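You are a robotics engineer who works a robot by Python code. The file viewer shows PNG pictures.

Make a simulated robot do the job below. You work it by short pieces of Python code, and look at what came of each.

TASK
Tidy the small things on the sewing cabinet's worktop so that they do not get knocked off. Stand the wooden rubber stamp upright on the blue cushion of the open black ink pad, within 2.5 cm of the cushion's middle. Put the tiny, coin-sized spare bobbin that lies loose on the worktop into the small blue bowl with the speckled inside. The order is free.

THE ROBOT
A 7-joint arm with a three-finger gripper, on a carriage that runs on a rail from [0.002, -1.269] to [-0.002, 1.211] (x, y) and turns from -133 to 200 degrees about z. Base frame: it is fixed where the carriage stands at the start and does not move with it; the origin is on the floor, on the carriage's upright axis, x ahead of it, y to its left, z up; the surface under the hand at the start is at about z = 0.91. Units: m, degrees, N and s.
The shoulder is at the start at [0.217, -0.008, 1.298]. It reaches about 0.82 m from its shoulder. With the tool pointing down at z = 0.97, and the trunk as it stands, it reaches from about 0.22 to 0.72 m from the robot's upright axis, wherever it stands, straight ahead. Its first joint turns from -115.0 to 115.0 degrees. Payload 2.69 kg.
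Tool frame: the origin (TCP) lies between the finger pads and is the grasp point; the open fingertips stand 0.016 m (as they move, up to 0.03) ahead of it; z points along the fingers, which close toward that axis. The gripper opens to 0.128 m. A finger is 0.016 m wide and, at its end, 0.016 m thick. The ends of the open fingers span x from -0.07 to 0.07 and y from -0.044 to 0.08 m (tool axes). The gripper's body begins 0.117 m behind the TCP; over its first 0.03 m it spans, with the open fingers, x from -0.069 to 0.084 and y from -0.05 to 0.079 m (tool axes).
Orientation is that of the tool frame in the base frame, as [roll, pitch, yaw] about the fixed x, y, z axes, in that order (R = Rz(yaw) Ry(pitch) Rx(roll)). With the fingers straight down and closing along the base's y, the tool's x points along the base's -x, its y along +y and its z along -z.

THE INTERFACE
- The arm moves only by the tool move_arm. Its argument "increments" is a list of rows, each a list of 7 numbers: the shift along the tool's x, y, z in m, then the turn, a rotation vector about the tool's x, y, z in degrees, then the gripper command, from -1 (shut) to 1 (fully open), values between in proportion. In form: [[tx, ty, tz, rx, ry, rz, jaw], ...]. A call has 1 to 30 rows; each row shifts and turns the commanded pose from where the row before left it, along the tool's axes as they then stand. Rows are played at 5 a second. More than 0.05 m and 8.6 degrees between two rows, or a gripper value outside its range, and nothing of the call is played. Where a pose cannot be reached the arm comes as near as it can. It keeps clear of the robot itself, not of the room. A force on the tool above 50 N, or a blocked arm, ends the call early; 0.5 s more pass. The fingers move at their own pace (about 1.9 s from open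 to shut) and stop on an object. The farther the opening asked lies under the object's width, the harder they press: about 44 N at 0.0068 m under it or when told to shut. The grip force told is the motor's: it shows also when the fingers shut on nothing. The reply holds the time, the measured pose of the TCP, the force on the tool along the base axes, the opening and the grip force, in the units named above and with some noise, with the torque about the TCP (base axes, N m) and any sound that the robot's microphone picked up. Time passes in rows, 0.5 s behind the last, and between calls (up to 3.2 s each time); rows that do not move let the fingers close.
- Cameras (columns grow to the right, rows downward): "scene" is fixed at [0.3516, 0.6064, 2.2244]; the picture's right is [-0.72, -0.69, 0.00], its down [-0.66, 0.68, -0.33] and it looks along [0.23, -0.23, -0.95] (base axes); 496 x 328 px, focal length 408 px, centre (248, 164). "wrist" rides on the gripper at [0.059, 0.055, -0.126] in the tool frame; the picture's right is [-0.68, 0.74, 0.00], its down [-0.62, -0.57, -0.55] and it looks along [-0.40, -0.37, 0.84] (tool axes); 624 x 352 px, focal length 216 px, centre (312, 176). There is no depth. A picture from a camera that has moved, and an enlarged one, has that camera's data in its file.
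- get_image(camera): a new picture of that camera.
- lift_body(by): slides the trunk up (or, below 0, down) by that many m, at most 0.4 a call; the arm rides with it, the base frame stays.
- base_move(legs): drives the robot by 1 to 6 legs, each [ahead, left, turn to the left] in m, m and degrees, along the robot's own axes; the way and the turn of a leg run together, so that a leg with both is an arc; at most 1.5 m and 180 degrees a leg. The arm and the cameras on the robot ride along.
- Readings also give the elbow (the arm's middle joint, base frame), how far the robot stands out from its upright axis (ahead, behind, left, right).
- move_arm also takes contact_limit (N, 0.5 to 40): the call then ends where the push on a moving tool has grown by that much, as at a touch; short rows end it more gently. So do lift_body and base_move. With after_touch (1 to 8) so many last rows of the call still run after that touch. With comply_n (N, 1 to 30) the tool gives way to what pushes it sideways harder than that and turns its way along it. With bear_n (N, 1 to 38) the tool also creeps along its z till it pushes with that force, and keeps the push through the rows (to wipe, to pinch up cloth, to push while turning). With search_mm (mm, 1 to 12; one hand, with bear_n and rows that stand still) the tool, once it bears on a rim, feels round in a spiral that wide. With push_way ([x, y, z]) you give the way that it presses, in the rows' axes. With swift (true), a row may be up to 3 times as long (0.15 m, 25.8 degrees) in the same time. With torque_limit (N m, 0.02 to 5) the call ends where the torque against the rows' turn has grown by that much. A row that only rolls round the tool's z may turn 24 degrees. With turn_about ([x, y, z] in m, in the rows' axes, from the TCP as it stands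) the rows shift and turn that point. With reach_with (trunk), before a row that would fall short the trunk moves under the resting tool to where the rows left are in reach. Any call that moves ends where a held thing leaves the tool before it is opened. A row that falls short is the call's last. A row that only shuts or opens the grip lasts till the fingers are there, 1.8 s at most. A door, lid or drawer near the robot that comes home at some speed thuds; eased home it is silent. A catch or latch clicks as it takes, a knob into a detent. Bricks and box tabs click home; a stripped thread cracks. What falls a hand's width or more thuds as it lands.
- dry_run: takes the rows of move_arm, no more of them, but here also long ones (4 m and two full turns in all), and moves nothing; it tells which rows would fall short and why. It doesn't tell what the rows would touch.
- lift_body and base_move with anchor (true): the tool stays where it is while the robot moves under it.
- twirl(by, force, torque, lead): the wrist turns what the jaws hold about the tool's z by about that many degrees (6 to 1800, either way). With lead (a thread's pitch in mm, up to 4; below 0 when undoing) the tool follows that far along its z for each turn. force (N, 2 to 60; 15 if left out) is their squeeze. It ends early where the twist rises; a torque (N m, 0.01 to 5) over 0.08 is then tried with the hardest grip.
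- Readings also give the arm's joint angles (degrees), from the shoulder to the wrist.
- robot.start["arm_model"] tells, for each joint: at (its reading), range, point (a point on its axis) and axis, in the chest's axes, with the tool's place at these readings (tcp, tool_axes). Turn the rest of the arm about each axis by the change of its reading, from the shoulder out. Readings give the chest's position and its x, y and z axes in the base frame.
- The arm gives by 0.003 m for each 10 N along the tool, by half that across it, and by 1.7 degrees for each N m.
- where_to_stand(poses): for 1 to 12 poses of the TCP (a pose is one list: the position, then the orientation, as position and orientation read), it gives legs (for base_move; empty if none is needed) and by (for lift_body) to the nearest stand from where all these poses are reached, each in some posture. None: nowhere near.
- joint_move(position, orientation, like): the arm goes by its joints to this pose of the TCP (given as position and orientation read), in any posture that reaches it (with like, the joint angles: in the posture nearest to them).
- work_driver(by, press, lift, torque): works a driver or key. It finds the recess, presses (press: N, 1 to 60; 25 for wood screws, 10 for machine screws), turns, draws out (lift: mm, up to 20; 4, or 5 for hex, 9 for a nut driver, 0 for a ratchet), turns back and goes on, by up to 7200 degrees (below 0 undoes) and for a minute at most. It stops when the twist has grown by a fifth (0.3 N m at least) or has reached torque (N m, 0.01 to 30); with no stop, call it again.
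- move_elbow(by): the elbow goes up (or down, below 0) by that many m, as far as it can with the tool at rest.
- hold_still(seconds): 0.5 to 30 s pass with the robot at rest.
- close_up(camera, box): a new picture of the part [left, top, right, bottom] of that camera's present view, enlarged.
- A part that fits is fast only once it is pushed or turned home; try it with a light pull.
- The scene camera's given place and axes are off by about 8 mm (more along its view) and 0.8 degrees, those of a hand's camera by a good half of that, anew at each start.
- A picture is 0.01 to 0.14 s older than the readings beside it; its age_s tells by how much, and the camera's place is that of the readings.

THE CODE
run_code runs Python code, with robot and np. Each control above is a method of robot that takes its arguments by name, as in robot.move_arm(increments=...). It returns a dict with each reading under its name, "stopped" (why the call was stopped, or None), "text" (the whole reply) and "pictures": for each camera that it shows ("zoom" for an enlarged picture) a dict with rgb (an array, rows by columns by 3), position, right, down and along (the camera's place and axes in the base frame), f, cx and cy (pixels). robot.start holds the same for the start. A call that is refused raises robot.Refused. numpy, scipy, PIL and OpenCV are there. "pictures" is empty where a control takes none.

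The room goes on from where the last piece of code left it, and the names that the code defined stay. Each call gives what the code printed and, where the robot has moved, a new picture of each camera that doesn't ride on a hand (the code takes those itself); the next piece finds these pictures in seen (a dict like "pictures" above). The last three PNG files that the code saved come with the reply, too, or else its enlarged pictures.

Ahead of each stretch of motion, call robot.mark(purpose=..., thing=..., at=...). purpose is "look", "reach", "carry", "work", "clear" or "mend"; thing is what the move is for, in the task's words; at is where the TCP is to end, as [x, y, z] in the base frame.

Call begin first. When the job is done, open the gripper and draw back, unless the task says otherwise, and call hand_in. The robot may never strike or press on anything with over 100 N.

Request:
begin()

```text
The code runs in /workdir/runs/start0.
time: 0.0
position: [0.4884, -0.0713, 1.2551]
orientation: [180.0, 0.0, 179.9]
ft_force: [-0.4, -0.1, 0.4]
ft_torque: [0.01, -0.02, 0.06]
width: 0.1277
finger_force: 0.0
joint angles: [2.8, 10.6, 3.6, 111.9, -21.4, 76.1, -34.8]
elbow: [0.2693, -0.019, 1.6026]
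trunk travel left (down, up): [-0.935, 0.055]
robot x, y, heading: [0.0022, -0.0005, 0.1]
stands out: [0.568, 0.219, 1.421, 1.479]
chest position: [-0.0002, 0.0007, 1.3189]
chest axes: [[1.0, 0.0, 0.0], [0.0, 1.0, 0.0], [0.0, 0.0, 1.0]]
at 0 s; pictures: scene
```

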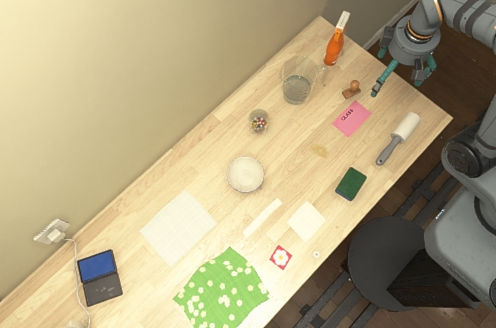

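```python
print({k:v for k,v in robot.start.items() if k not in('pictures','text')})
from PIL import Image
s=robot.start['pictures']['scene']
print({k:v for k,v in s.items() if k!='rgb'})
def sv(p,n,sc=1):
    im=Image.fromarray(np.asarray(p['rgb']).astype(np.uint8))
    if sc!=1: im=im.resize((int(im.width*sc),int(im.height*sc)),Image.LANCZOS)
    im.save(n)
sv(s,'s0.png',3)
w=robot.get_image(camera='wrist')
print(w['text'])
w0=w['pictures']['wrist']; sv(w0,'w0.png',2)
z=robot.close_up(camera='scene',box=[230,40,400,160])
print(z['text']); z=z['pictures']['zoom']; print({k:v for k,v in z.items() if k!='rgb'},z['rgb'].shape)
sv(z,'z0.png')
```

```text
{'stopped': None, 'time': 0.0, 'position': [0.4884, -0.0713, 1.2551], 'orientation': [180.0, 0.0, 179.9], 'ft_force': [-0.4, -0.1, 0.4], 'ft_torque': [0.01, -0.02, 0.06], 'width': 0.1277, 'finger_force': 0.0, 'joint angles': [2.8, 10.6, 3.6, 111.9, -21.4, 76.1, -34.8], 'elbow': [0.2693, -0.019, 1.6026], 'trunk travel left (down, up)': [-0.935, 0.055], 'robot x, y, heading': [0.0022, -0.0005, 0.1], 'stands out': [0.568, 0.219, 1.421, 1.479], 'chest position': [-0.0002, 0.0007, 1.3189], 'chest axes': [[1.0, 0.0, 0.0], [0.0, 1.0, 0.0], [0.0, 0.0, 1.0]], 'arm_model': {'at': [2.82, 10.64, 3.62, 111.87, -21.38, 76.1, -34.84], 'range': [[-112.0, 112.0], [-135.0, 135.0], [-18.0, 155.0], [2.0, 147.0], [-164.0, 164.0], [-164.0, 164.0], [-172.0, 172.0]], 'point': [[0.06, 0.0, -0.1], [0.2168, -0.0077, -0.02], [0.2168, -0.0077, 0.0], [0.2685, -0.0201, 0.2844], [0.3487, -0.0393, 0.284], [0.4879, -0.0726, 0.2158], [0.4879, -0.0726, 0.1458]], 'axis': [[0.0, 0.0, -1.0], [0.0, 0.0, -1.0], [0.2327, 0.9725, 0.0], [0.2327, 0.9725, 0.0], [0.8779, -0.2101, -0.4303], [0.4946, 0.7107, -0.5002], [0.0, 0.0, -1.0]], 'slides': [False, False, False, False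, False, False, False], 'tcp': [0.4879, -0.0726, -0.0642], 'tool_axes': [[-1.0, 0.0, 0.0], [0.0, 1.0, 0.0], [0.0, 0.0, -1.0]]}}
{'position': array([0.3516, 0.6064, 2.2244]), 'right': array([-0.7198, -0.6941,  0.    ]), 'down': array([-0.6564,  0.6807, -0.3252]), 'along': array([ 0.2257, -0.2341, -0.9456]), 'f': 408.2, 'cx': 248.0, 'cy': 164.0, 'age_s': 0.129}
taken
2.73 times; it has an f, cx and cy of its own
{'position': array([0.3516, 0.6064, 2.2244]), 'right': array([-0.7198, -0.6941,  0.    ]), 'down': array([-0.6564,  0.6807, -0.3252]), 'along': array([ 0.2257, -0.2341, -0.9456]), 'f': 1115.7, 'cx': 64.9, 'cy': 338.9, 'age_s': 0.129} (328, 496, 3)
at 0 s; pictures: s0.png, w0.png, z0.png
```

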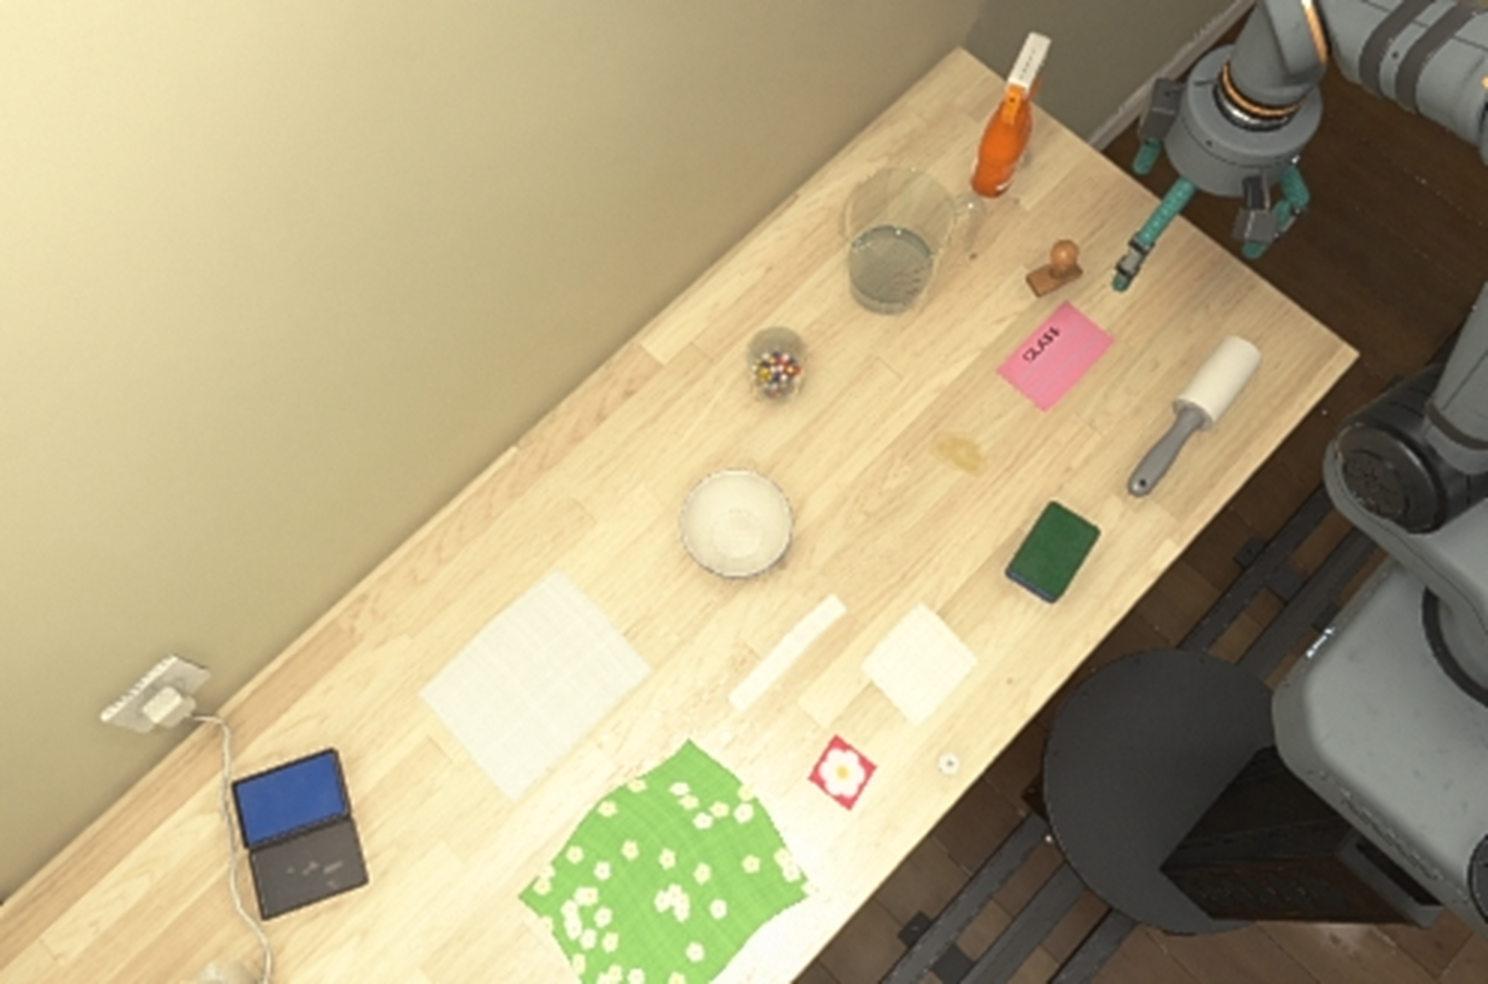

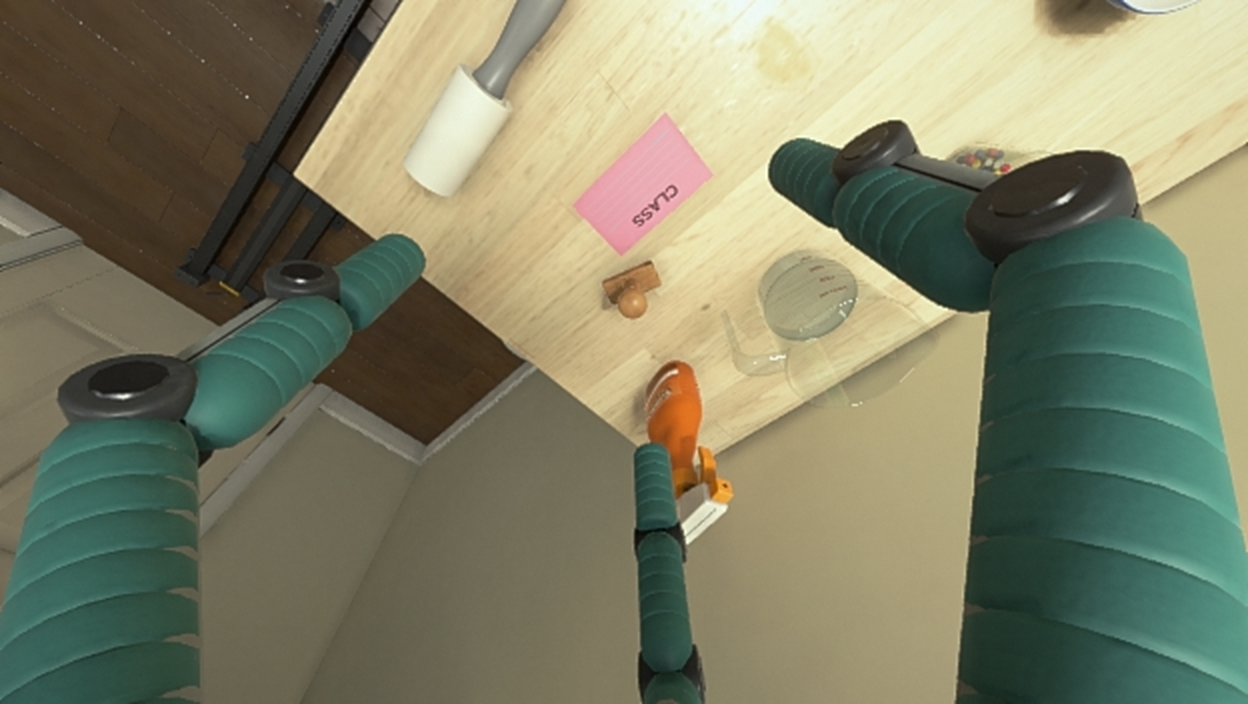

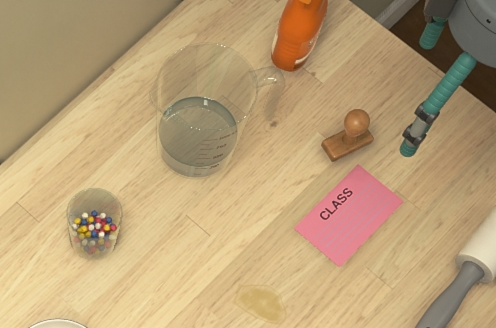

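```python
def cu(cam,box,n=None,sc=2):
    z=robot.close_up(camera=cam,box=box)['pictures']['zoom']
    if n: sv(z,n,sc)
    return z
zs=cu('scene',[322,68,382,108],'zs.png')
zb=cu('scene',[286,234,346,274],'zb.png')
zw=cu('scene',[205,148,285,201],'zw.png')
for z in (zs,zb,zw): print({k:v for k,v in z.items() if k in('f','cx','cy')})
print({k:v for k,v in w0.items() if k!='rgb'})
```

```text
{'f': 3347.2, 'cx': -604.8, 'cy': 787.2}
{'f': 3347.2, 'cx': -309.6, 'cy': -574.0}
{'f': 2526.2, 'cx': 266.6, 'cy': 99.0}
{'position': array([ 0.4292, -0.0171,  1.3806]), 'right': array([0.6761, 0.7368, 0.0014]), 'down': array([ 0.6159, -0.5663,  0.5477]), 'along': array([ 0.4043, -0.3694, -0.8367]), 'f': 216.5, 'cx': 312.0, 'cy': 176.0, 'age_s': 0.018}
at 0 s; pictures: zs.png, zb.png, zw.png
```

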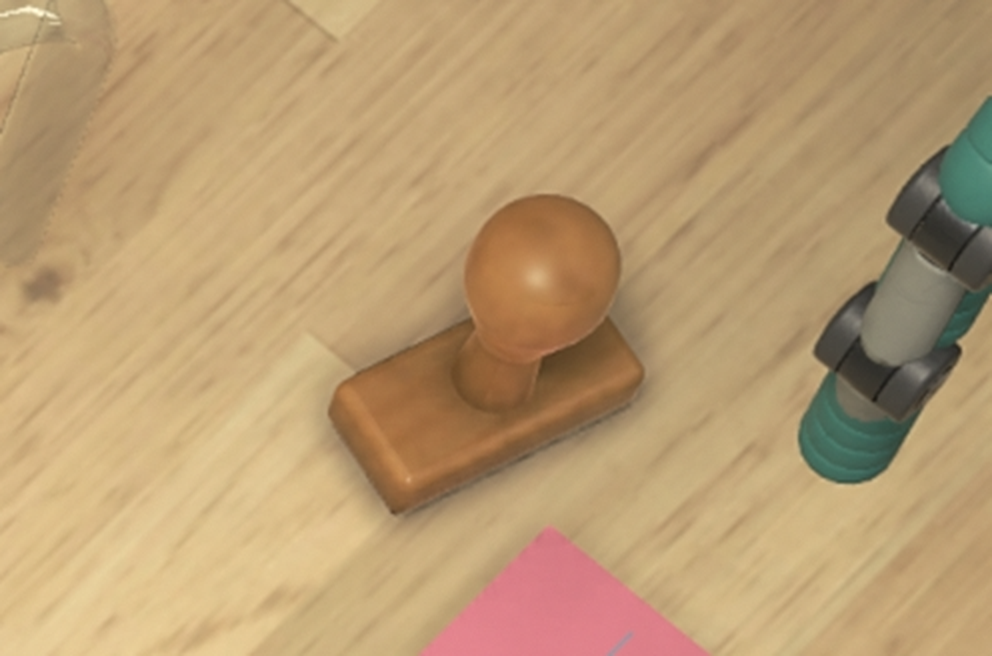

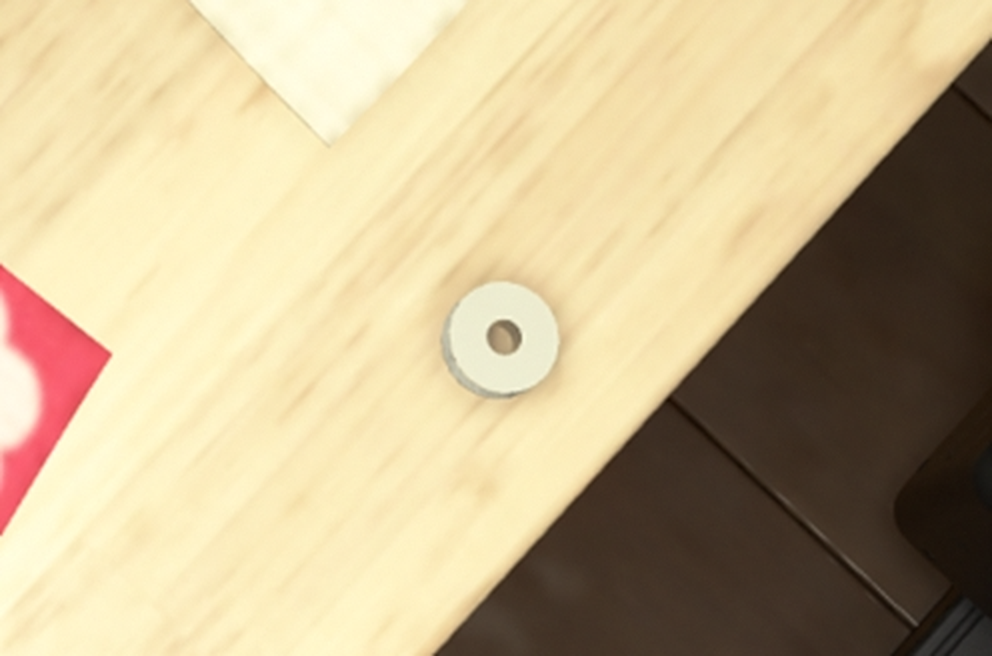

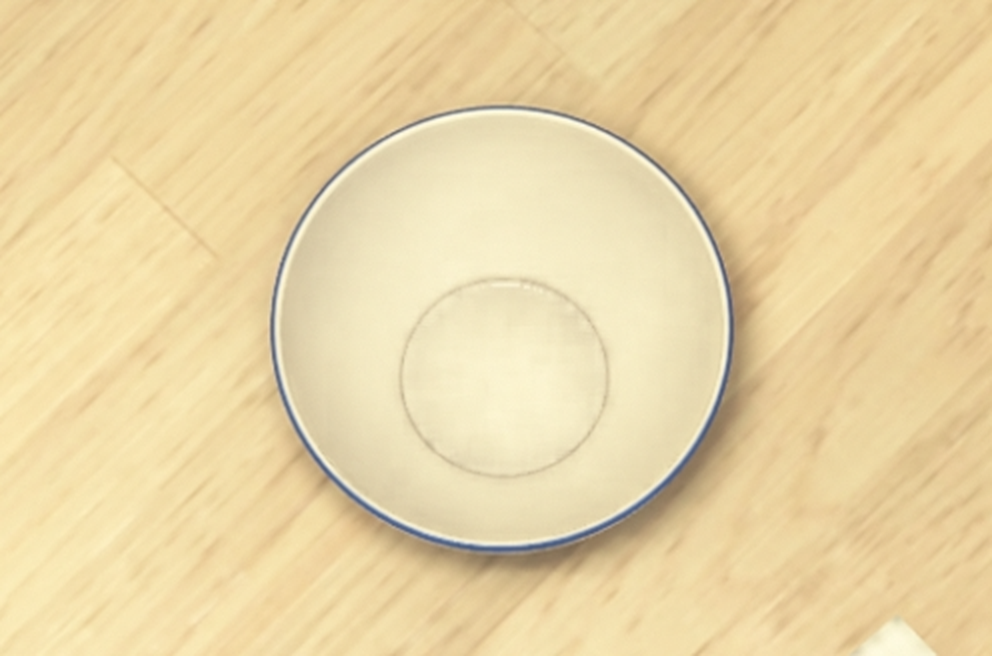

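```python
zp=cu('scene',[50,240,160,313],'zp.png')
zws=cu('wrist',[266,116,370,175],'zws.png')
zq=cu('scene',[0,190,210,328],'zq.png')
for z in (zp,zws): print({k:v for k,v in z.items() if k!='rgb'},z['rgb'].shape)
```

```text
{'position': array([0.3516, 0.6064, 2.2244]), 'right': array([-0.7198, -0.6941,  0.    ]), 'down': array([-0.6564,  0.6807, -0.3252]), 'along': array([ 0.2257, -0.2341, -0.9456]), 'f': 1834.1, 'cx': 890.5, 'cy': -341.5, 'age_s': 0.129} (328, 496, 3)
{'position': array([ 0.4292, -0.0171,  1.3806]), 'right': array([0.6761, 0.7368, 0.0014]), 'down': array([ 0.6159, -0.5663,  0.5477]), 'along': array([ 0.4043, -0.3694, -0.8367]), 'f': 1291.7, 'cx': 276.2, 'cy': 358.0, 'age_s': 0.018} (352, 624, 3)
at 0 s; pictures: zp.png, zws.png, zq.png
```

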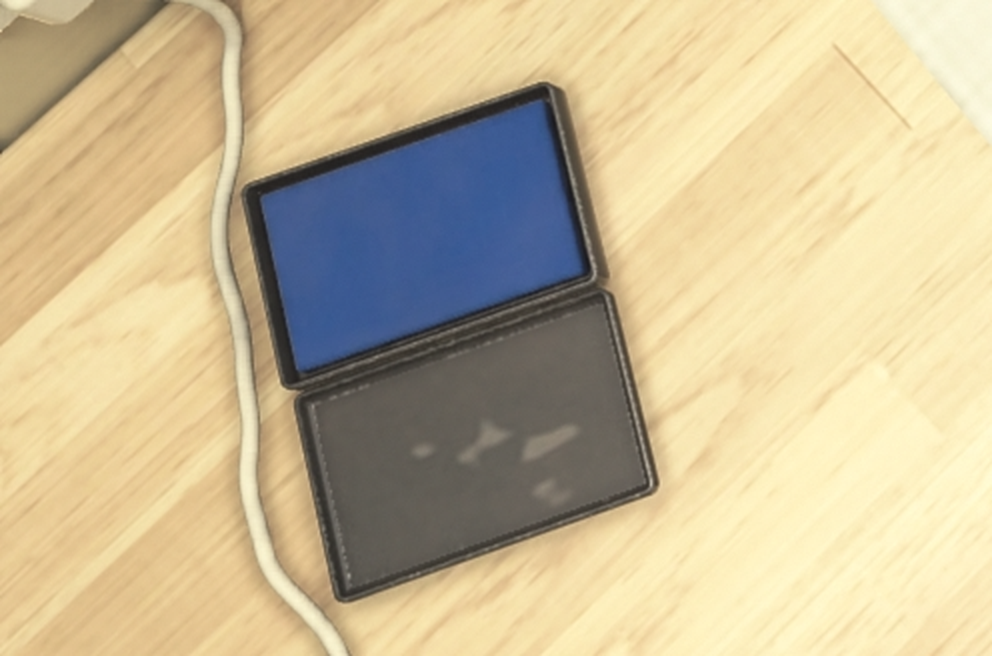

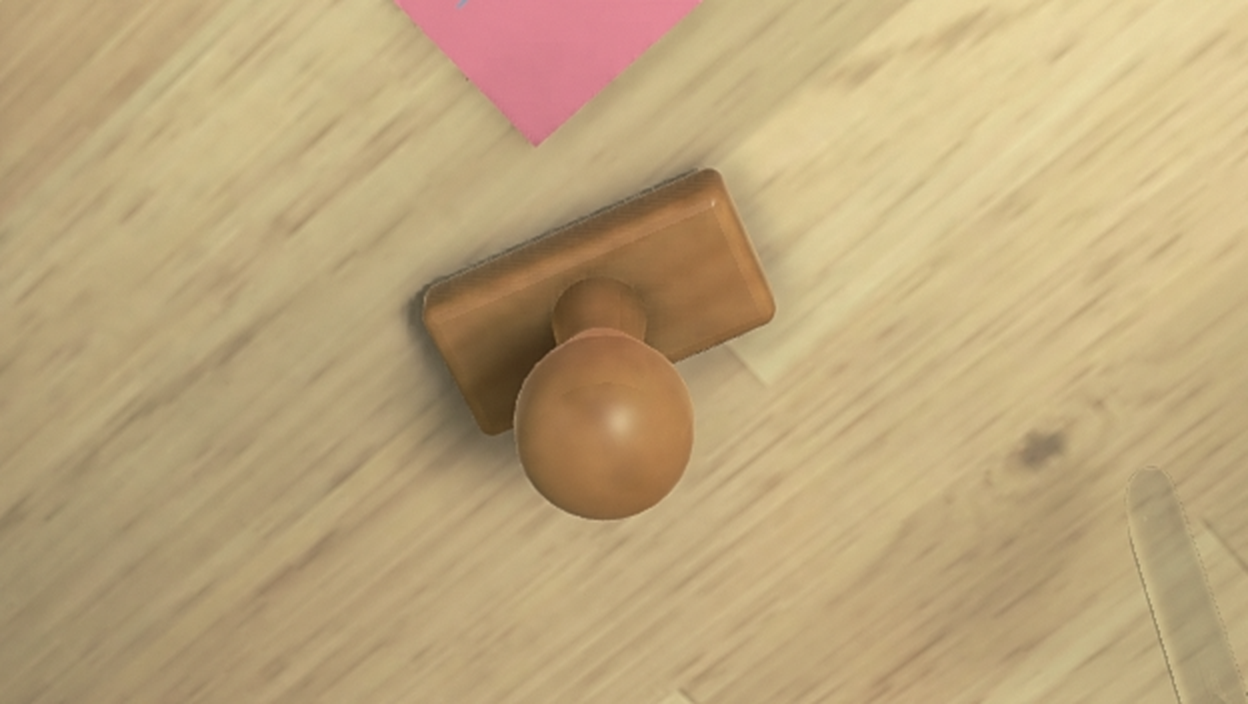

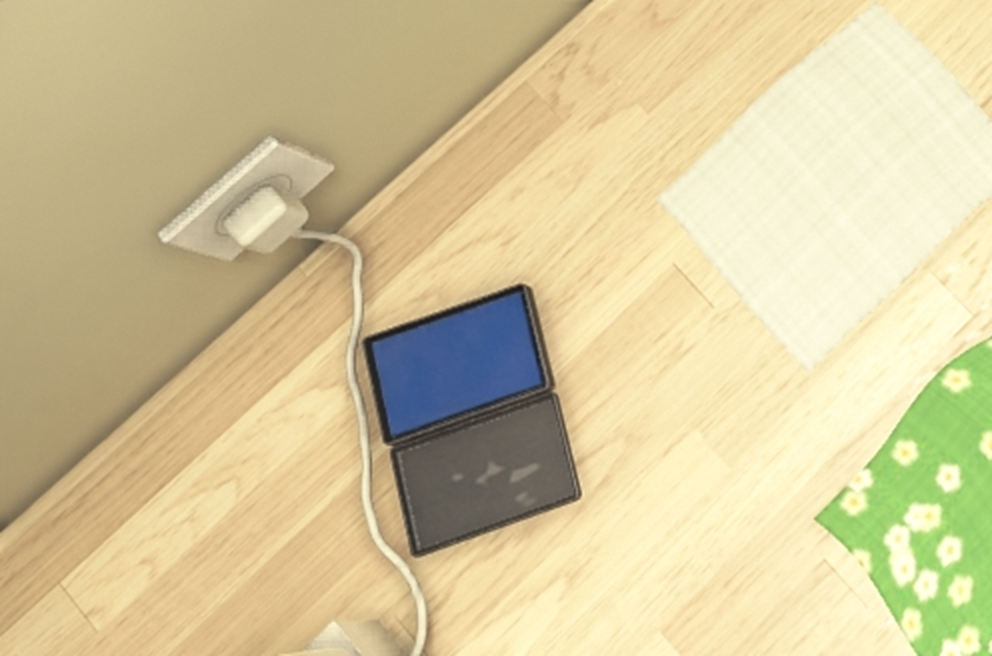

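```python
from scipy.spatial.transform import Rotation as Rot
np.set_printoptions(precision=4,suppress=True)
def ray(p,u,v):
    d=np.array(p['along'])+np.array(p['right'])*(u-p['cx'])/p['f']+np.array(p['down'])*(v-p['cy'])/p['f']
    return np.array(p['position']),d/np.linalg.norm(d)
def onz(p,u,v,z):
    o,d=ray(p,u,v); return o+d*(z-o[2])/d[2]
def proj(p,X):
    q=np.array(X)-p['position']; a=q@p['along']
    return np.array([p['cx']+p['f']*(q@p['right'])/a,p['cy']+p['f']*(q@p['down'])/a])
def tri(*obs):
    A=np.zeros((3,3));b=np.zeros(3);R=[]
    for p,u,v in obs:
        o,d=ray(p,u,v);M=np.eye(3)-np.outer(d,d);A+=M;b+=M@o;R.append((o,M))
    X=np.linalg.solve(A,b);return X,[round(float(np.linalg.norm(M@(X-o))),4) for o,M in R]
print('knob',tri((zs,543/2,273/2),(zws,604/2,426/2)))
print('card corner',tri((zs,549/2,527/2),(zws,536/2,147/2)), onz(zs,549/2,527/2,.91),onz(zws,536/2,147/2,.91))
print('knot',tri((zs,42/2,286/2),(zws,1042/2,447/2)), onz(zs,42/2,286/2,.91),onz(zws,1042/2,447/2,.91))
for a,b in [((1114,342),(574,207)),((1046,410),(666,113)),((996,371),(713,175)),((1359,353),(294,176))]:
    print(tri((s,a[0]/3,a[1]/3),(w0,b[0]/2,b[1]/2)),onz(s,a[0]/3,a[1]/3,.91),onz(w0,b[0]/2,b[1]/2,.91))
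print('bobbin',onz(zb,504/2,337/2,.92), 'diam',112/2/zb['f']*1.3)
print('bowl',onz(zw,502/2,328/2,.96),onz(zw,504/2,377/2,.915), 'diam',462/2/zw['f']*1.34)
P=[onz(zp,u/2,v/2,.925) for u,v in [(260,196),(544,98),(586,272),(298,373)]]
print(P,np.mean(P,0))
print('stamp base top corners', [onz(zws,u/2,v/2,.925) for u,v in [(424,312),(720,192),(778,318),(484,440)]])
print('stamp base bottom corners', [onz(zws,u/2,v/2,.91) for u,v in [(420,287),(712,163)]])
zw2=cu('scene',[225,158,270,188],'zw2.png')
zw3=cu('wrist',[500,0,624,70],'zw3.png')
```

```text
knob (array([ 0.5721, -0.1358,  1.0237]), [0.0047, 0.0047])
card corner (array([ 0.5445, -0.1246,  0.9716]), [0.0024, 0.0024]) [ 0.5563 -0.1618  0.91  ] [ 0.5591 -0.1397  0.91  ]
knot (array([ 0.6606, -0.1031,  0.95  ]), [0.0059, 0.0059]) [ 0.6753 -0.1302  0.91  ] [ 0.6759 -0.1071  0.91  ]
(array([ 0.4758, -0.1232,  0.9712]), [0.0016, 0.0016]) [ 0.4802 -0.1586  0.91  ] [ 0.4845 -0.1393  0.91  ]
(array([ 0.4777, -0.0117,  0.9579]), [0.0002, 0.0002]) [ 0.4827 -0.0351  0.91  ] [ 0.4829 -0.011   0.91  ]
(array([ 0.5486, -0.012 ,  0.9517]), [0.0015, 0.0015]) [ 0.5566 -0.0328  0.91  ] [ 0.5586 -0.0111  0.91  ]
(array([ 0.2647, -0.3397,  0.9076]), [0.0085, 0.0085]) [ 0.263  -0.3482  0.91  ] [ 0.2688 -0.3281  0.91  ]
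bobbin [0.2995 0.3506 0.92  ] diam 0.021749521988527726
bowl [0.6343 0.325  0.96  ] [0.6342 0.3246 0.915 ] diam 0.12253186604386036
[array([0.8174, 0.8817, 0.925 ]), array([0.7724, 0.7919, 0.925 ]), array([0.7165, 0.8198, 0.925 ]), array([0.7614, 0.9096, 0.925 ])] [0.7669 0.8508 0.925 ]
stamp base top corners [array([ 0.5647, -0.1739,  0.925 ]), array([ 0.5846, -0.1165,  0.925 ]), array([ 0.6115, -0.1249,  0.925 ]), array([ 0.5924, -0.1842,  0.925 ])]
stamp base bottom corners [array([ 0.5648, -0.1759,  0.91  ]), array([ 0.5842, -0.1171,  0.91  ])]
at 0 s; pictures: zw2.png, zw3.png
```

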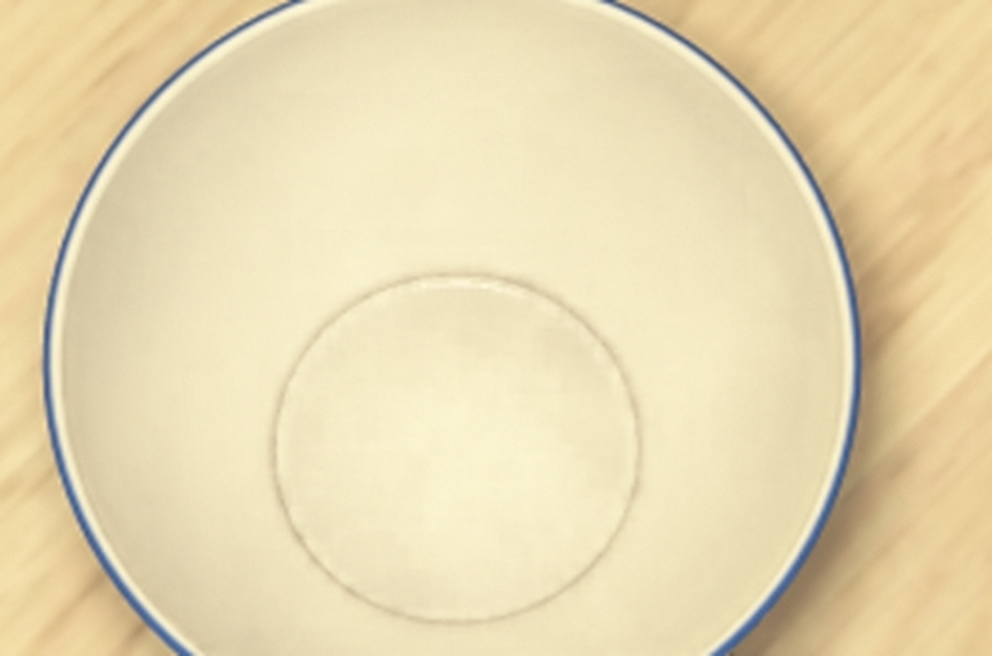

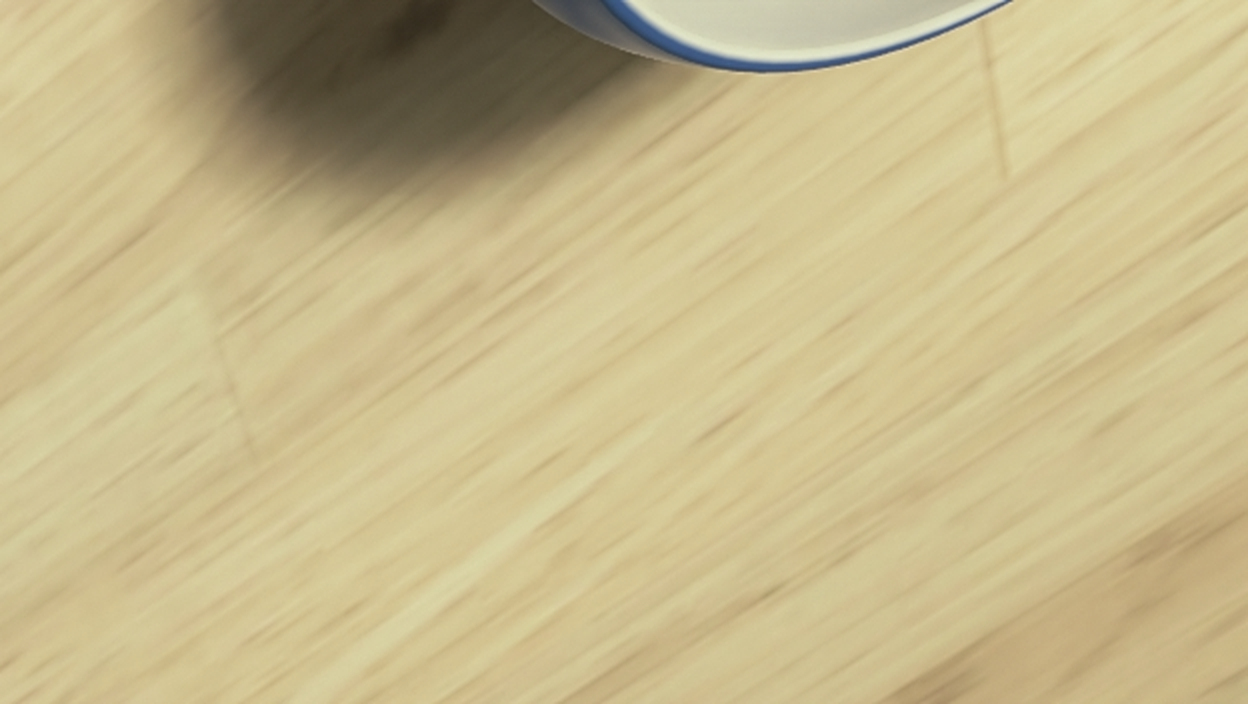

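```python
from PIL import ImageDraw
def RofE(e): return Rot.from_euler('xyz',e,degrees=True).as_matrix()
def EofR(R): return Rot.from_matrix(R).as_euler('xyz',degrees=True)
R0=RofE(robot.start['orientation']); p0=np.array(robot.start['position'])
Rdown=np.diag([-1.,1,-1])
def Rz(a): return Rot.from_euler('z',a,degrees=True).as_matrix()
def lean(az,t,yaw=0):
    ax=np.array([np.sin(np.radians(az)),-np.cos(np.radians(az)),0])
    return Rot.from_rotvec(ax*np.radians(t)).as_matrix()@Rz(yaw)@Rdown
print(lean(0,25)[:,2])
for z in (.96,.965,.97,.975,.98): 
    X=onz(zws,604/2,426/2,z); print(X, 'diam',90/zws['f']*np.linalg.norm(X-zws['position']), onz(zs,543/2,273/2,z))
for z in (.92,.925,.93): print('stem foot',onz(zws,599/2,318/2,z),onz(zs,496/2,372/2,z))
print('cam in tool',R0.T@(w0['position']-p0),R0.T@w0['right'],R0.T@w0['down'],R0.T@w0['along'])
im=Image.open('w0.png'); d=ImageDraw.Draw(im)
for a in (90,210,330):
    X=p0+R0@np.array([.072*np.cos(np.radians(a)),.072*np.sin(np.radians(a)),.008])
    u,v=proj(w0,X)*2; r=.008/((X-w0['position'])@w0['along'])*w0['f']*2
    d.ellipse([u-r,v-r,u+r,v+r],outline='red')
im.save('w0a.png')
for nm,uv,z in [('jug foot',(890/3,275/3),.91),('bottle',(992/3,180/3),.91),('glass',(777/3,380/3),.91),('iron',(225/3,975/3),.95),('wall',(222/3,700/3),.91),('wall2',(960/3,48/3),.91),('edge',(1000/3,755/3),.91)]:
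    print(nm,onz(s,*uv,z))
for t in (18,22,26):
    poses=[[.768,.87,.985,*EofR(lean(15,t,0))],[.30,.37,.94,*EofR(lean(0,0,-20))],[.635,.345,.96,*EofR(lean(0,0,-20))]]
    print(t,robot.where_to_stand(poses=poses)['text'])
    print(t,robot.where_to_stand(poses=poses[:1])['text'])
```

```text
[ 0.4226  0.     -0.9063]
[ 0.5925 -0.1534  0.96  ] diam 0.03283999584650199 [ 0.5878 -0.1791  0.96  ]
[ 0.5905 -0.1518  0.965 ] diam 0.03244960122160301 [ 0.5869 -0.176   0.965 ]
[ 0.5886 -0.1502  0.97  ] diam 0.03205920659670403 [ 0.586  -0.1728  0.97  ]
[ 0.5867 -0.1486  0.975 ] diam 0.03166881197180506 [ 0.585  -0.1697  0.975 ]
[ 0.5847 -0.1469  0.98  ] diam 0.03127841734690608 [ 0.5841 -0.1666  0.98  ]
stem foot [ 0.59   -0.1516  0.92  ] [ 0.5871 -0.1776  0.92  ]
stem foot [ 0.5883 -0.1501  0.925 ] [ 0.5862 -0.1745  0.925 ]
stem foot [ 0.5865 -0.1486  0.93  ] [ 0.5853 -0.1715  0.93  ]
cam in tool [ 0.0593  0.0541 -0.1255] [-0.6748  0.738  -0.0014] [-0.6169 -0.5652 -0.5477] [-0.4049 -0.3687  0.8367]
jug foot [ 0.7308 -0.0412  0.91  ]
bottle [ 0.7282 -0.2286  0.91  ]
glass [0.7338 0.1542 0.91  ]
iron [0.6742 0.9963 0.95  ]
wall [0.9045 0.8394 0.91  ]
wall2 [ 0.8863 -0.3517  0.91  ]
edge [0.2665 0.3048 0.91  ]
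18 legs: None
by: None
18 legs: [[-0.0011, 0.8263, 0.0]]
by: 0.0
22 legs: [[-0.0008, 0.6013, 0.0]]
by: -0.1
22 legs: [[-0.0011, 0.8263, 0.0]]
by: 0.0
26 legs: [[-0.0008, 0.6013, 0.0]]
by: 0.0
26 legs: [[-0.0011, 0.8263, 0.0]]
by: 0.0
at 0 s; pictures: scene, w0a.png
```

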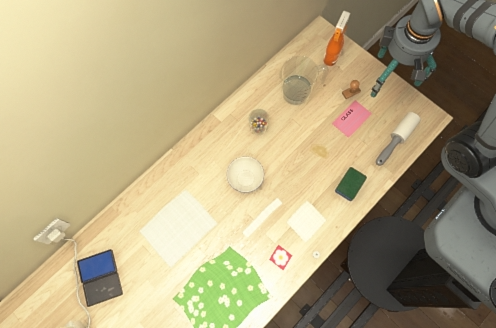

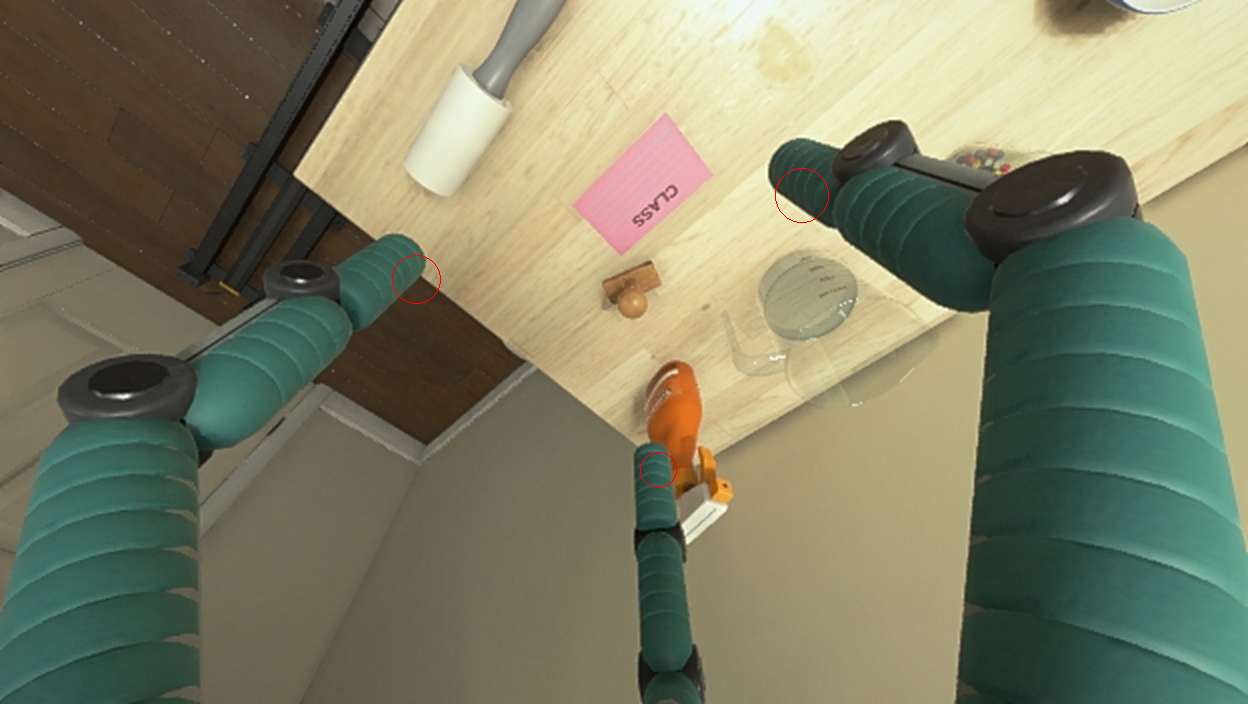

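```python
tips0=[]
for i,(u,v) in enumerate([(405,88),(327,240),(192,138)]):
    z=cu('wrist',[u-52,v-29,u+52,v+30],f't{i}.png'); tips0.append(z); print(z['f'],z['cx'],z['cy'],z['position'])
```

```text
1291.7 -242.8 698.0 [ 0.4292 -0.0171  1.3806]
1291.7 222.5 -208.8 [ 0.4292 -0.0171  1.3806]
1291.7 1027.9 399.7 [ 0.4292 -0.0171  1.3806]
at 0 s; pictures: t0.png, t1.png, t2.png
```

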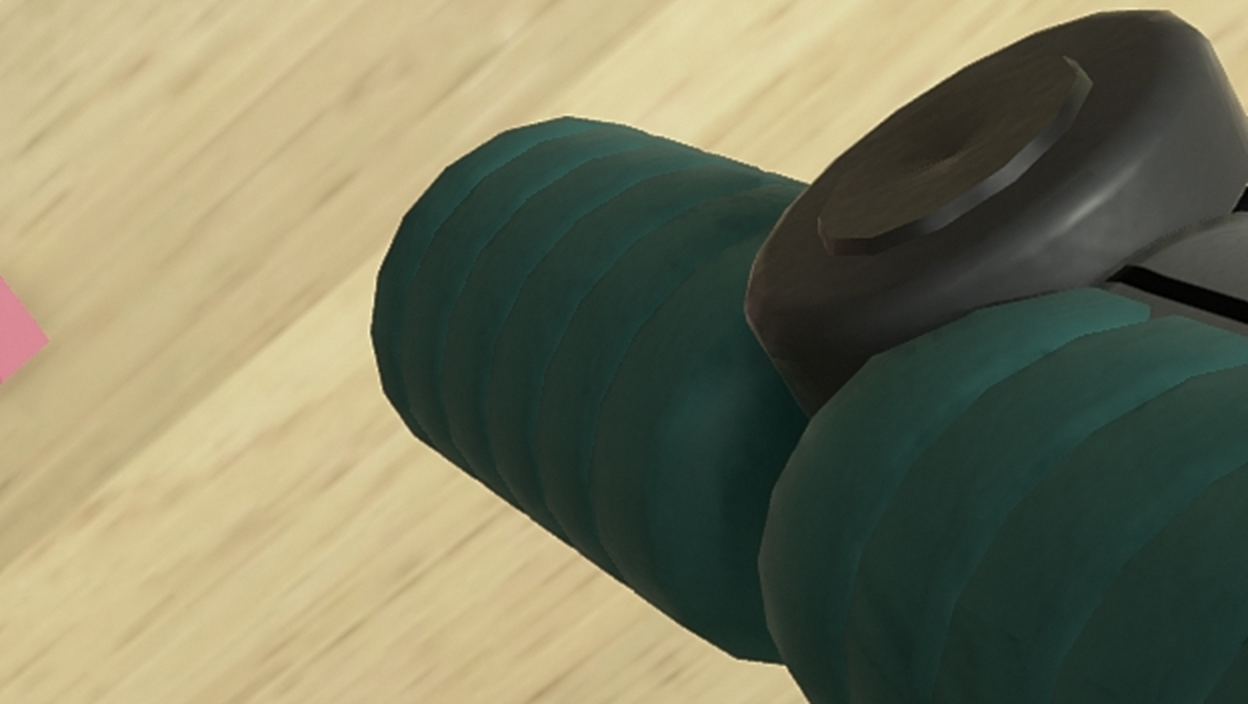

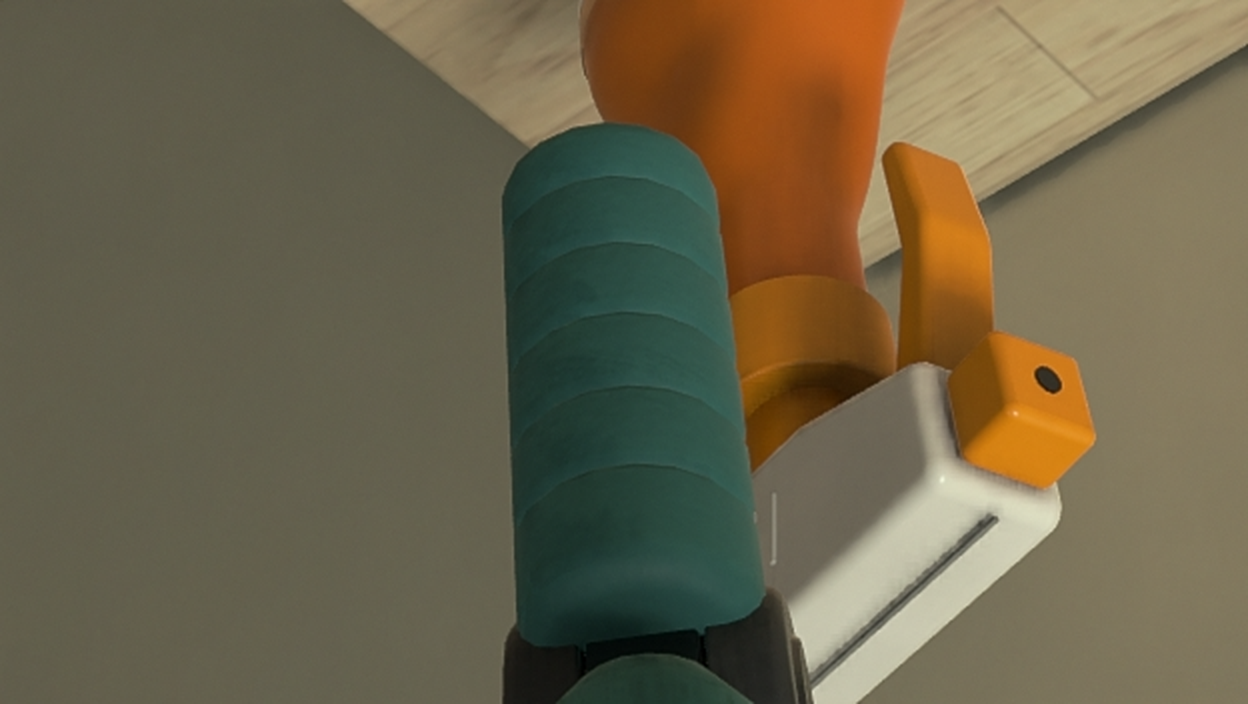

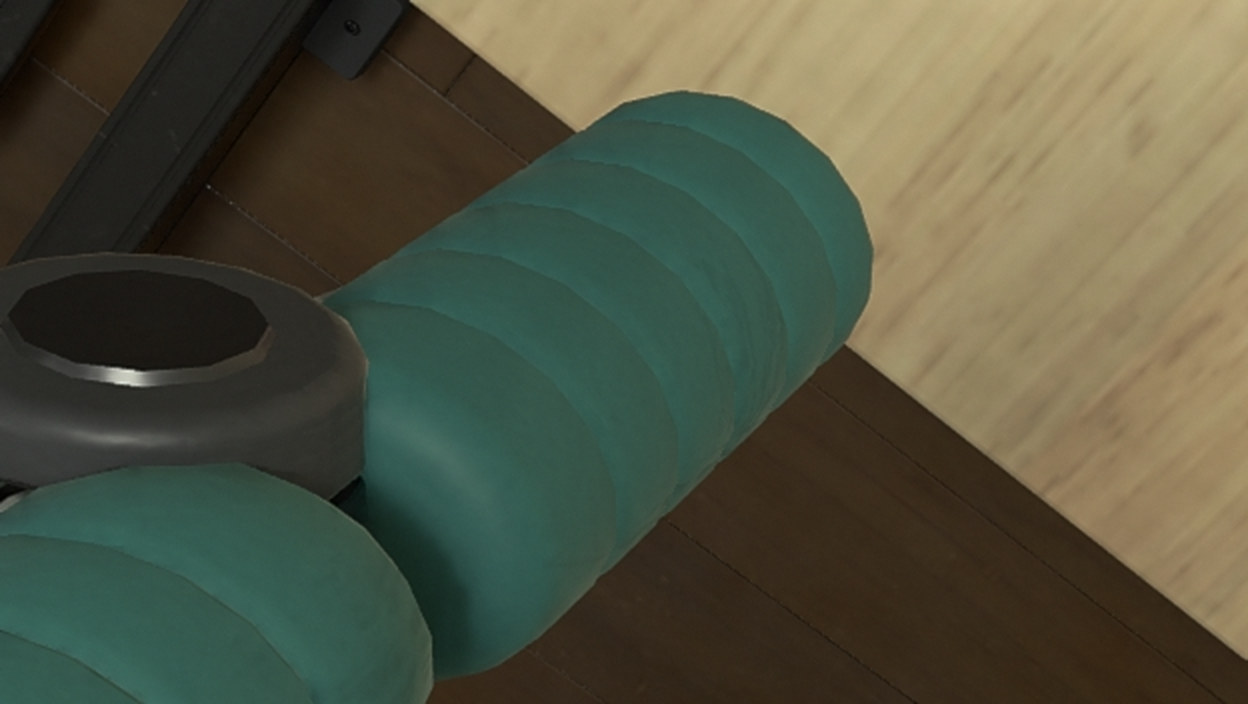

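```python
from scipy.optimize import least_squares
camT=R0.T@(w0['position']-p0)
camR=R0.T@np.c_[w0['right'],w0['down'],w0['along']]
camR=Rot.from_matrix(camR).as_matrix()
sil=[(90,tips0[0],[(800,181),(650,133),(567,117),(505,131),(447,167),(403,218),(379,274),(371,330),(383,389),(413,434),(520,510),(630,586)]),
(210,tips0[1],[(515,560),(510,400),(503,200),(512,170),(535,146),(570,129),(607,123),(645,126),(680,141),(705,165),(716,192),(730,310),(750,470)]),
(330,tips0[2],[(340,291),(460,211),(580,130),(622,103),(680,91),(733,97),(785,121),(830,157),(860,204),(874,255),(868,303),(846,342),(725,458),(600,578)])]
ts=np.linspace(.08,.26,1500)
def sdf(P,ang,rad,zt,r,rc,slope=0):
    e=np.array([np.cos(np.radians(ang)),np.sin(np.radians(ang))])
    c=(rad+slope*(zt-P[:,2]))[:,None]*e
    a=np.linalg.norm(P[:,:2]-c,axis=1)-(r-rc); b=P[:,2]-(zt-rc)
    return np.hypot(np.maximum(a,0),np.maximum(b,0))+np.minimum(np.maximum(a,b),0)-rc
def silres(sil,T,Rc,rad,zt,r,rc,slope):
    out=[]
    for ang,p,pts in sil:
        for u,v in pts:
            d=Rc@np.array([(u/2-p['cx'])/p['f'],(v/2-p['cy'])/p['f'],1]); d/=np.linalg.norm(d)
            out.append(sdf(T+ts[:,None]*d,ang,rad,zt,r,rc,slope).min())
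    return np.array(out)
def res(x):
    T=camT+x[:3]*1e-3; Rc=Rot.from_rotvec(np.radians(x[3:6])).as_matrix()@camR
    return np.r_[silres(sil,T,Rc,x[6]*1e-3,x[7]*1e-3,x[8]*1e-3,x[9]*1e-3,x[10])/.0002,x[:3]/4,x[3:6]/.45,(x[6]-72)/.3,(x[7]-16)/.4,(x[8]-8)/.3,(x[9]-4)/3,x[10]/.03]
o=least_squares(res,[0,0,0,0,0,0,72,16,8,4,0],diff_step=None,x_scale=[1,1,1,.1,.1,.1,1,1,1,1,.01])
print(o.x,np.sqrt(np.diag(np.linalg.inv(o.jac.T@o.jac))),np.round(o.fun,1))
cal=o.x[:6].copy()
def fix(p,c=None):
    c=cal if c is None else c
    Rw=Rot.from_matrix(np.c_[p['right'],p['down'],p['along']]).as_matrix(); Rt=Rw@camR.T
    Rn=Rt@Rot.from_rotvec(np.radians(c[3:6])).as_matrix()@camR
    q=dict(p); q['position']=np.array(p['position'])+Rt@c[:3]*1e-3; q['right'],q['down'],q['along']=Rn.T
    return q
f=fix(zws)
for z in (.965,.97,.975): print(onz(f,604/2,426/2,z))
print(onz(f,599/2,318/2,.925))
```

```text
[-7.1543 -2.6332  5.0903 -0.0625 -0.2709  0.0456 72.107  15.9518  7.9472
  2.5478  0.0217] [0.4674 0.6962 1.2431 0.2507 0.1484 0.0754 0.2891 0.3982 0.059  1.2587
 0.0061] [ 0.1  0.1 -0.1 -0.   0.   0.1 -0.2 -0.1  0.1  0.3  0.1 -0.2 -0.1 -0.4
 -0.2  0.5  0.2 -0.2 -0.4 -0.   0.1  0.4  0.2 -0.3 -0.3 -0.2 -0.1  0.2
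  0.3 -0.   0.2 -0.1  0.2 -0.2 -0.2 -0.1  0.3  0.1 -0.1 -1.8 -0.7  1.3
 -0.1 -0.6  0.1  0.4 -0.1 -0.2 -0.5  0.7]
[ 0.5978 -0.1527  0.965 ]
[ 0.5958 -0.1511  0.97  ]
[ 0.5939 -0.1495  0.975 ]
[ 0.5959 -0.1511  0.925 ]
at 0 s; pictures: none, as the robot has not moved
```

```python
from math import comb
state={'p':p0.copy(),'R':R0.copy(),'jaw':1.0}
def J(w): return float(np.clip(2*w/.128-1,-1,1))
def plan(ctrl,R1=None,jaw=None,vmax=.04,wmax=7.,nmin=3,rot_span=(0,1),jaw_span=(0,.7),hold=0):
    P=np.array([state['p']]+[np.array(c,float) for c in ctrl]); k=len(P)-1
    u=np.linspace(0,1,400); B=sum(comb(k,i)*((1-u)**(k-i)*u**i)[:,None]*P[i] for i in range(k+1))
    L=np.r_[0,np.cumsum(np.linalg.norm(np.diff(B,axis=0),axis=1))]+u*1e-9
    Ra=state['R']; R1=Ra if R1 is None else R1; rv=Rot.from_matrix(Ra.T@R1).as_rotvec()
    j0=state['jaw']; j1=j0 if jaw is None else jaw
    for n in range(nmin,31):
        t=np.linspace(0,1,401); vel=np.minimum(1,np.minimum(t,1-t)/.3); vel=vel*vel*(3-2*vel)*.85+.15
        S=np.r_[0,np.cumsum((vel[1:]+vel[:-1])/2)]; S/=S[-1]; ss=np.interp(np.arange(1,n+1)/n,t,S)
        rows=[];pc=P[0];Rc=Ra
        for i,a in enumerate(ss):
            pn=np.array([np.interp(a*L[-1],L,B[:,c]) for c in range(3)])
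            b=np.clip((a-rot_span[0])/(rot_span[1]-rot_span[0]),0,1)
            if rot_span!=(0,1): b=.5*b+.5*b*b*(3-2*b)
            Rn=Ra@Rot.from_rotvec(rv*b).as_matrix()
            g=np.clip(((i+1)/n-jaw_span[0])/(jaw_span[1]-jaw_span[0]),0,1)
            rows.append([*(Rc.T@(pn-pc)),*Rot.from_matrix(Rc.T@Rn).as_rotvec(degrees=True),j0+(j1-j0)*g]); pc,Rc=pn,Rn
        A=np.array(rows)
        if np.linalg.norm(A[:,:3],axis=1).max()<=vmax and np.linalg.norm(A[:,3:6],axis=1).max()<=wmax: break
    rows=A.tolist()+[[0,0,0,0,0,0,j1]]*hold
    return rows,(P[-1],R1,j1)
last=None
def sync(r):
    state['p']=np.array(r['position']); state['R']=RofE(r['orientation'])
def go(pl,**kw):
    global last
    rows,(p,R,j)=pl
    r=robot.move_arm(increments=rows,**kw); last=r
    state.update(p=np.array(p),R=R,jaw=j)
    if r['stopped']: sync(r)
    print(len(rows),'rows;',r['text']); print('err mm',(np.array(r['position'])-p)*1e3,'deg',Rot.from_matrix(R.T@RofE(r['orientation'])).as_rotvec(degrees=True))
    return r
print('handle',tri((s,972/3-2,205/3+5),(w0,745/2,368/2)),'spray',tri((s,1020/3-4,82/3+5),(w0,716/2,500/2)))
knob=np.array([.596,-.151,.97]); Rg=lean(17,24,47); zg=Rg[:,2]
pre=knob-zg*.075
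pl=plan([pre-zg*.08,pre],Rg,J(.07))
dr=robot.dry_run(increments=pl[0]); print(dr['text'],len(pl[0]))
```

```text
handle (array([ 0.6809, -0.0901,  1.0418]), [0.0045, 0.0045]) spray (array([ 0.7165, -0.1724,  1.1359]), [0.0018, 0.0018])
every row is in reach 11
at 0 s; pictures: scene
```

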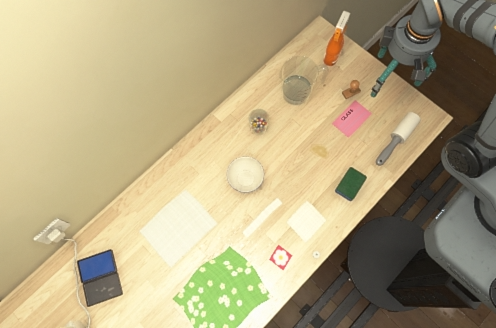

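```python
Rg=lean(17,24,42); zg=Rg[:,2]
robot.mark(purpose='reach',thing='wooden rubber stamp',at=(knob-zg*.012).tolist())
r1=go(plan([pre-zg*.08,pre],Rg,J(.066),vmax=.035,wmax=6))
w1=robot.get_image(camera='wrist')['pictures']['wrist']; sv(w1,'w1.png',2)
u,v=proj(fix(w1),knob); print(u,v)
z1=cu('wrist',[u-104,v-59,u+104,v+59],'z1.png')
zs1=cu('scene',[270,20,420,120],'zs1.png')
```

```text
11 rows; time: 2.8
position: [0.5649, -0.1615, 1.036]
orientation: [-169.5, 21.5, -135.9]
ft_force: [-0.4, 0.1, 0.1]
ft_torque: [-0.05, 0.02, -0.01]
width: 0.0658
finger_force: 0.0
joint angles: [70.5, -62.6, 45.4, 113.0, 88.2, 11.5, -142.0]
elbow: [0.3405, -0.1791, 1.4986]
joints allow a turn about the tool's z of: [360.0, -90.0]
trunk travel left (down, up): [-0.935, 0.055]
robot x, y, heading: [0.0022, -0.0005, 0.1]
stands out: [0.622, 0.219, 1.421, 1.479]
chest position: [-0.0004, -0.0006, 1.32]
chest axes: [[1.0, 0.0, -0.0004], [0.0, 1.0, -0.0002], [0.0004, 0.0002, 1.0]]
err mm [-1.9277 -1.5811 -2.5159] deg [-0.1778  0.1188 -0.0776]
309.9295737714561 128.60963795429078
at 3 s; pictures: scene, w1.png, z1.png, zs1.png
```

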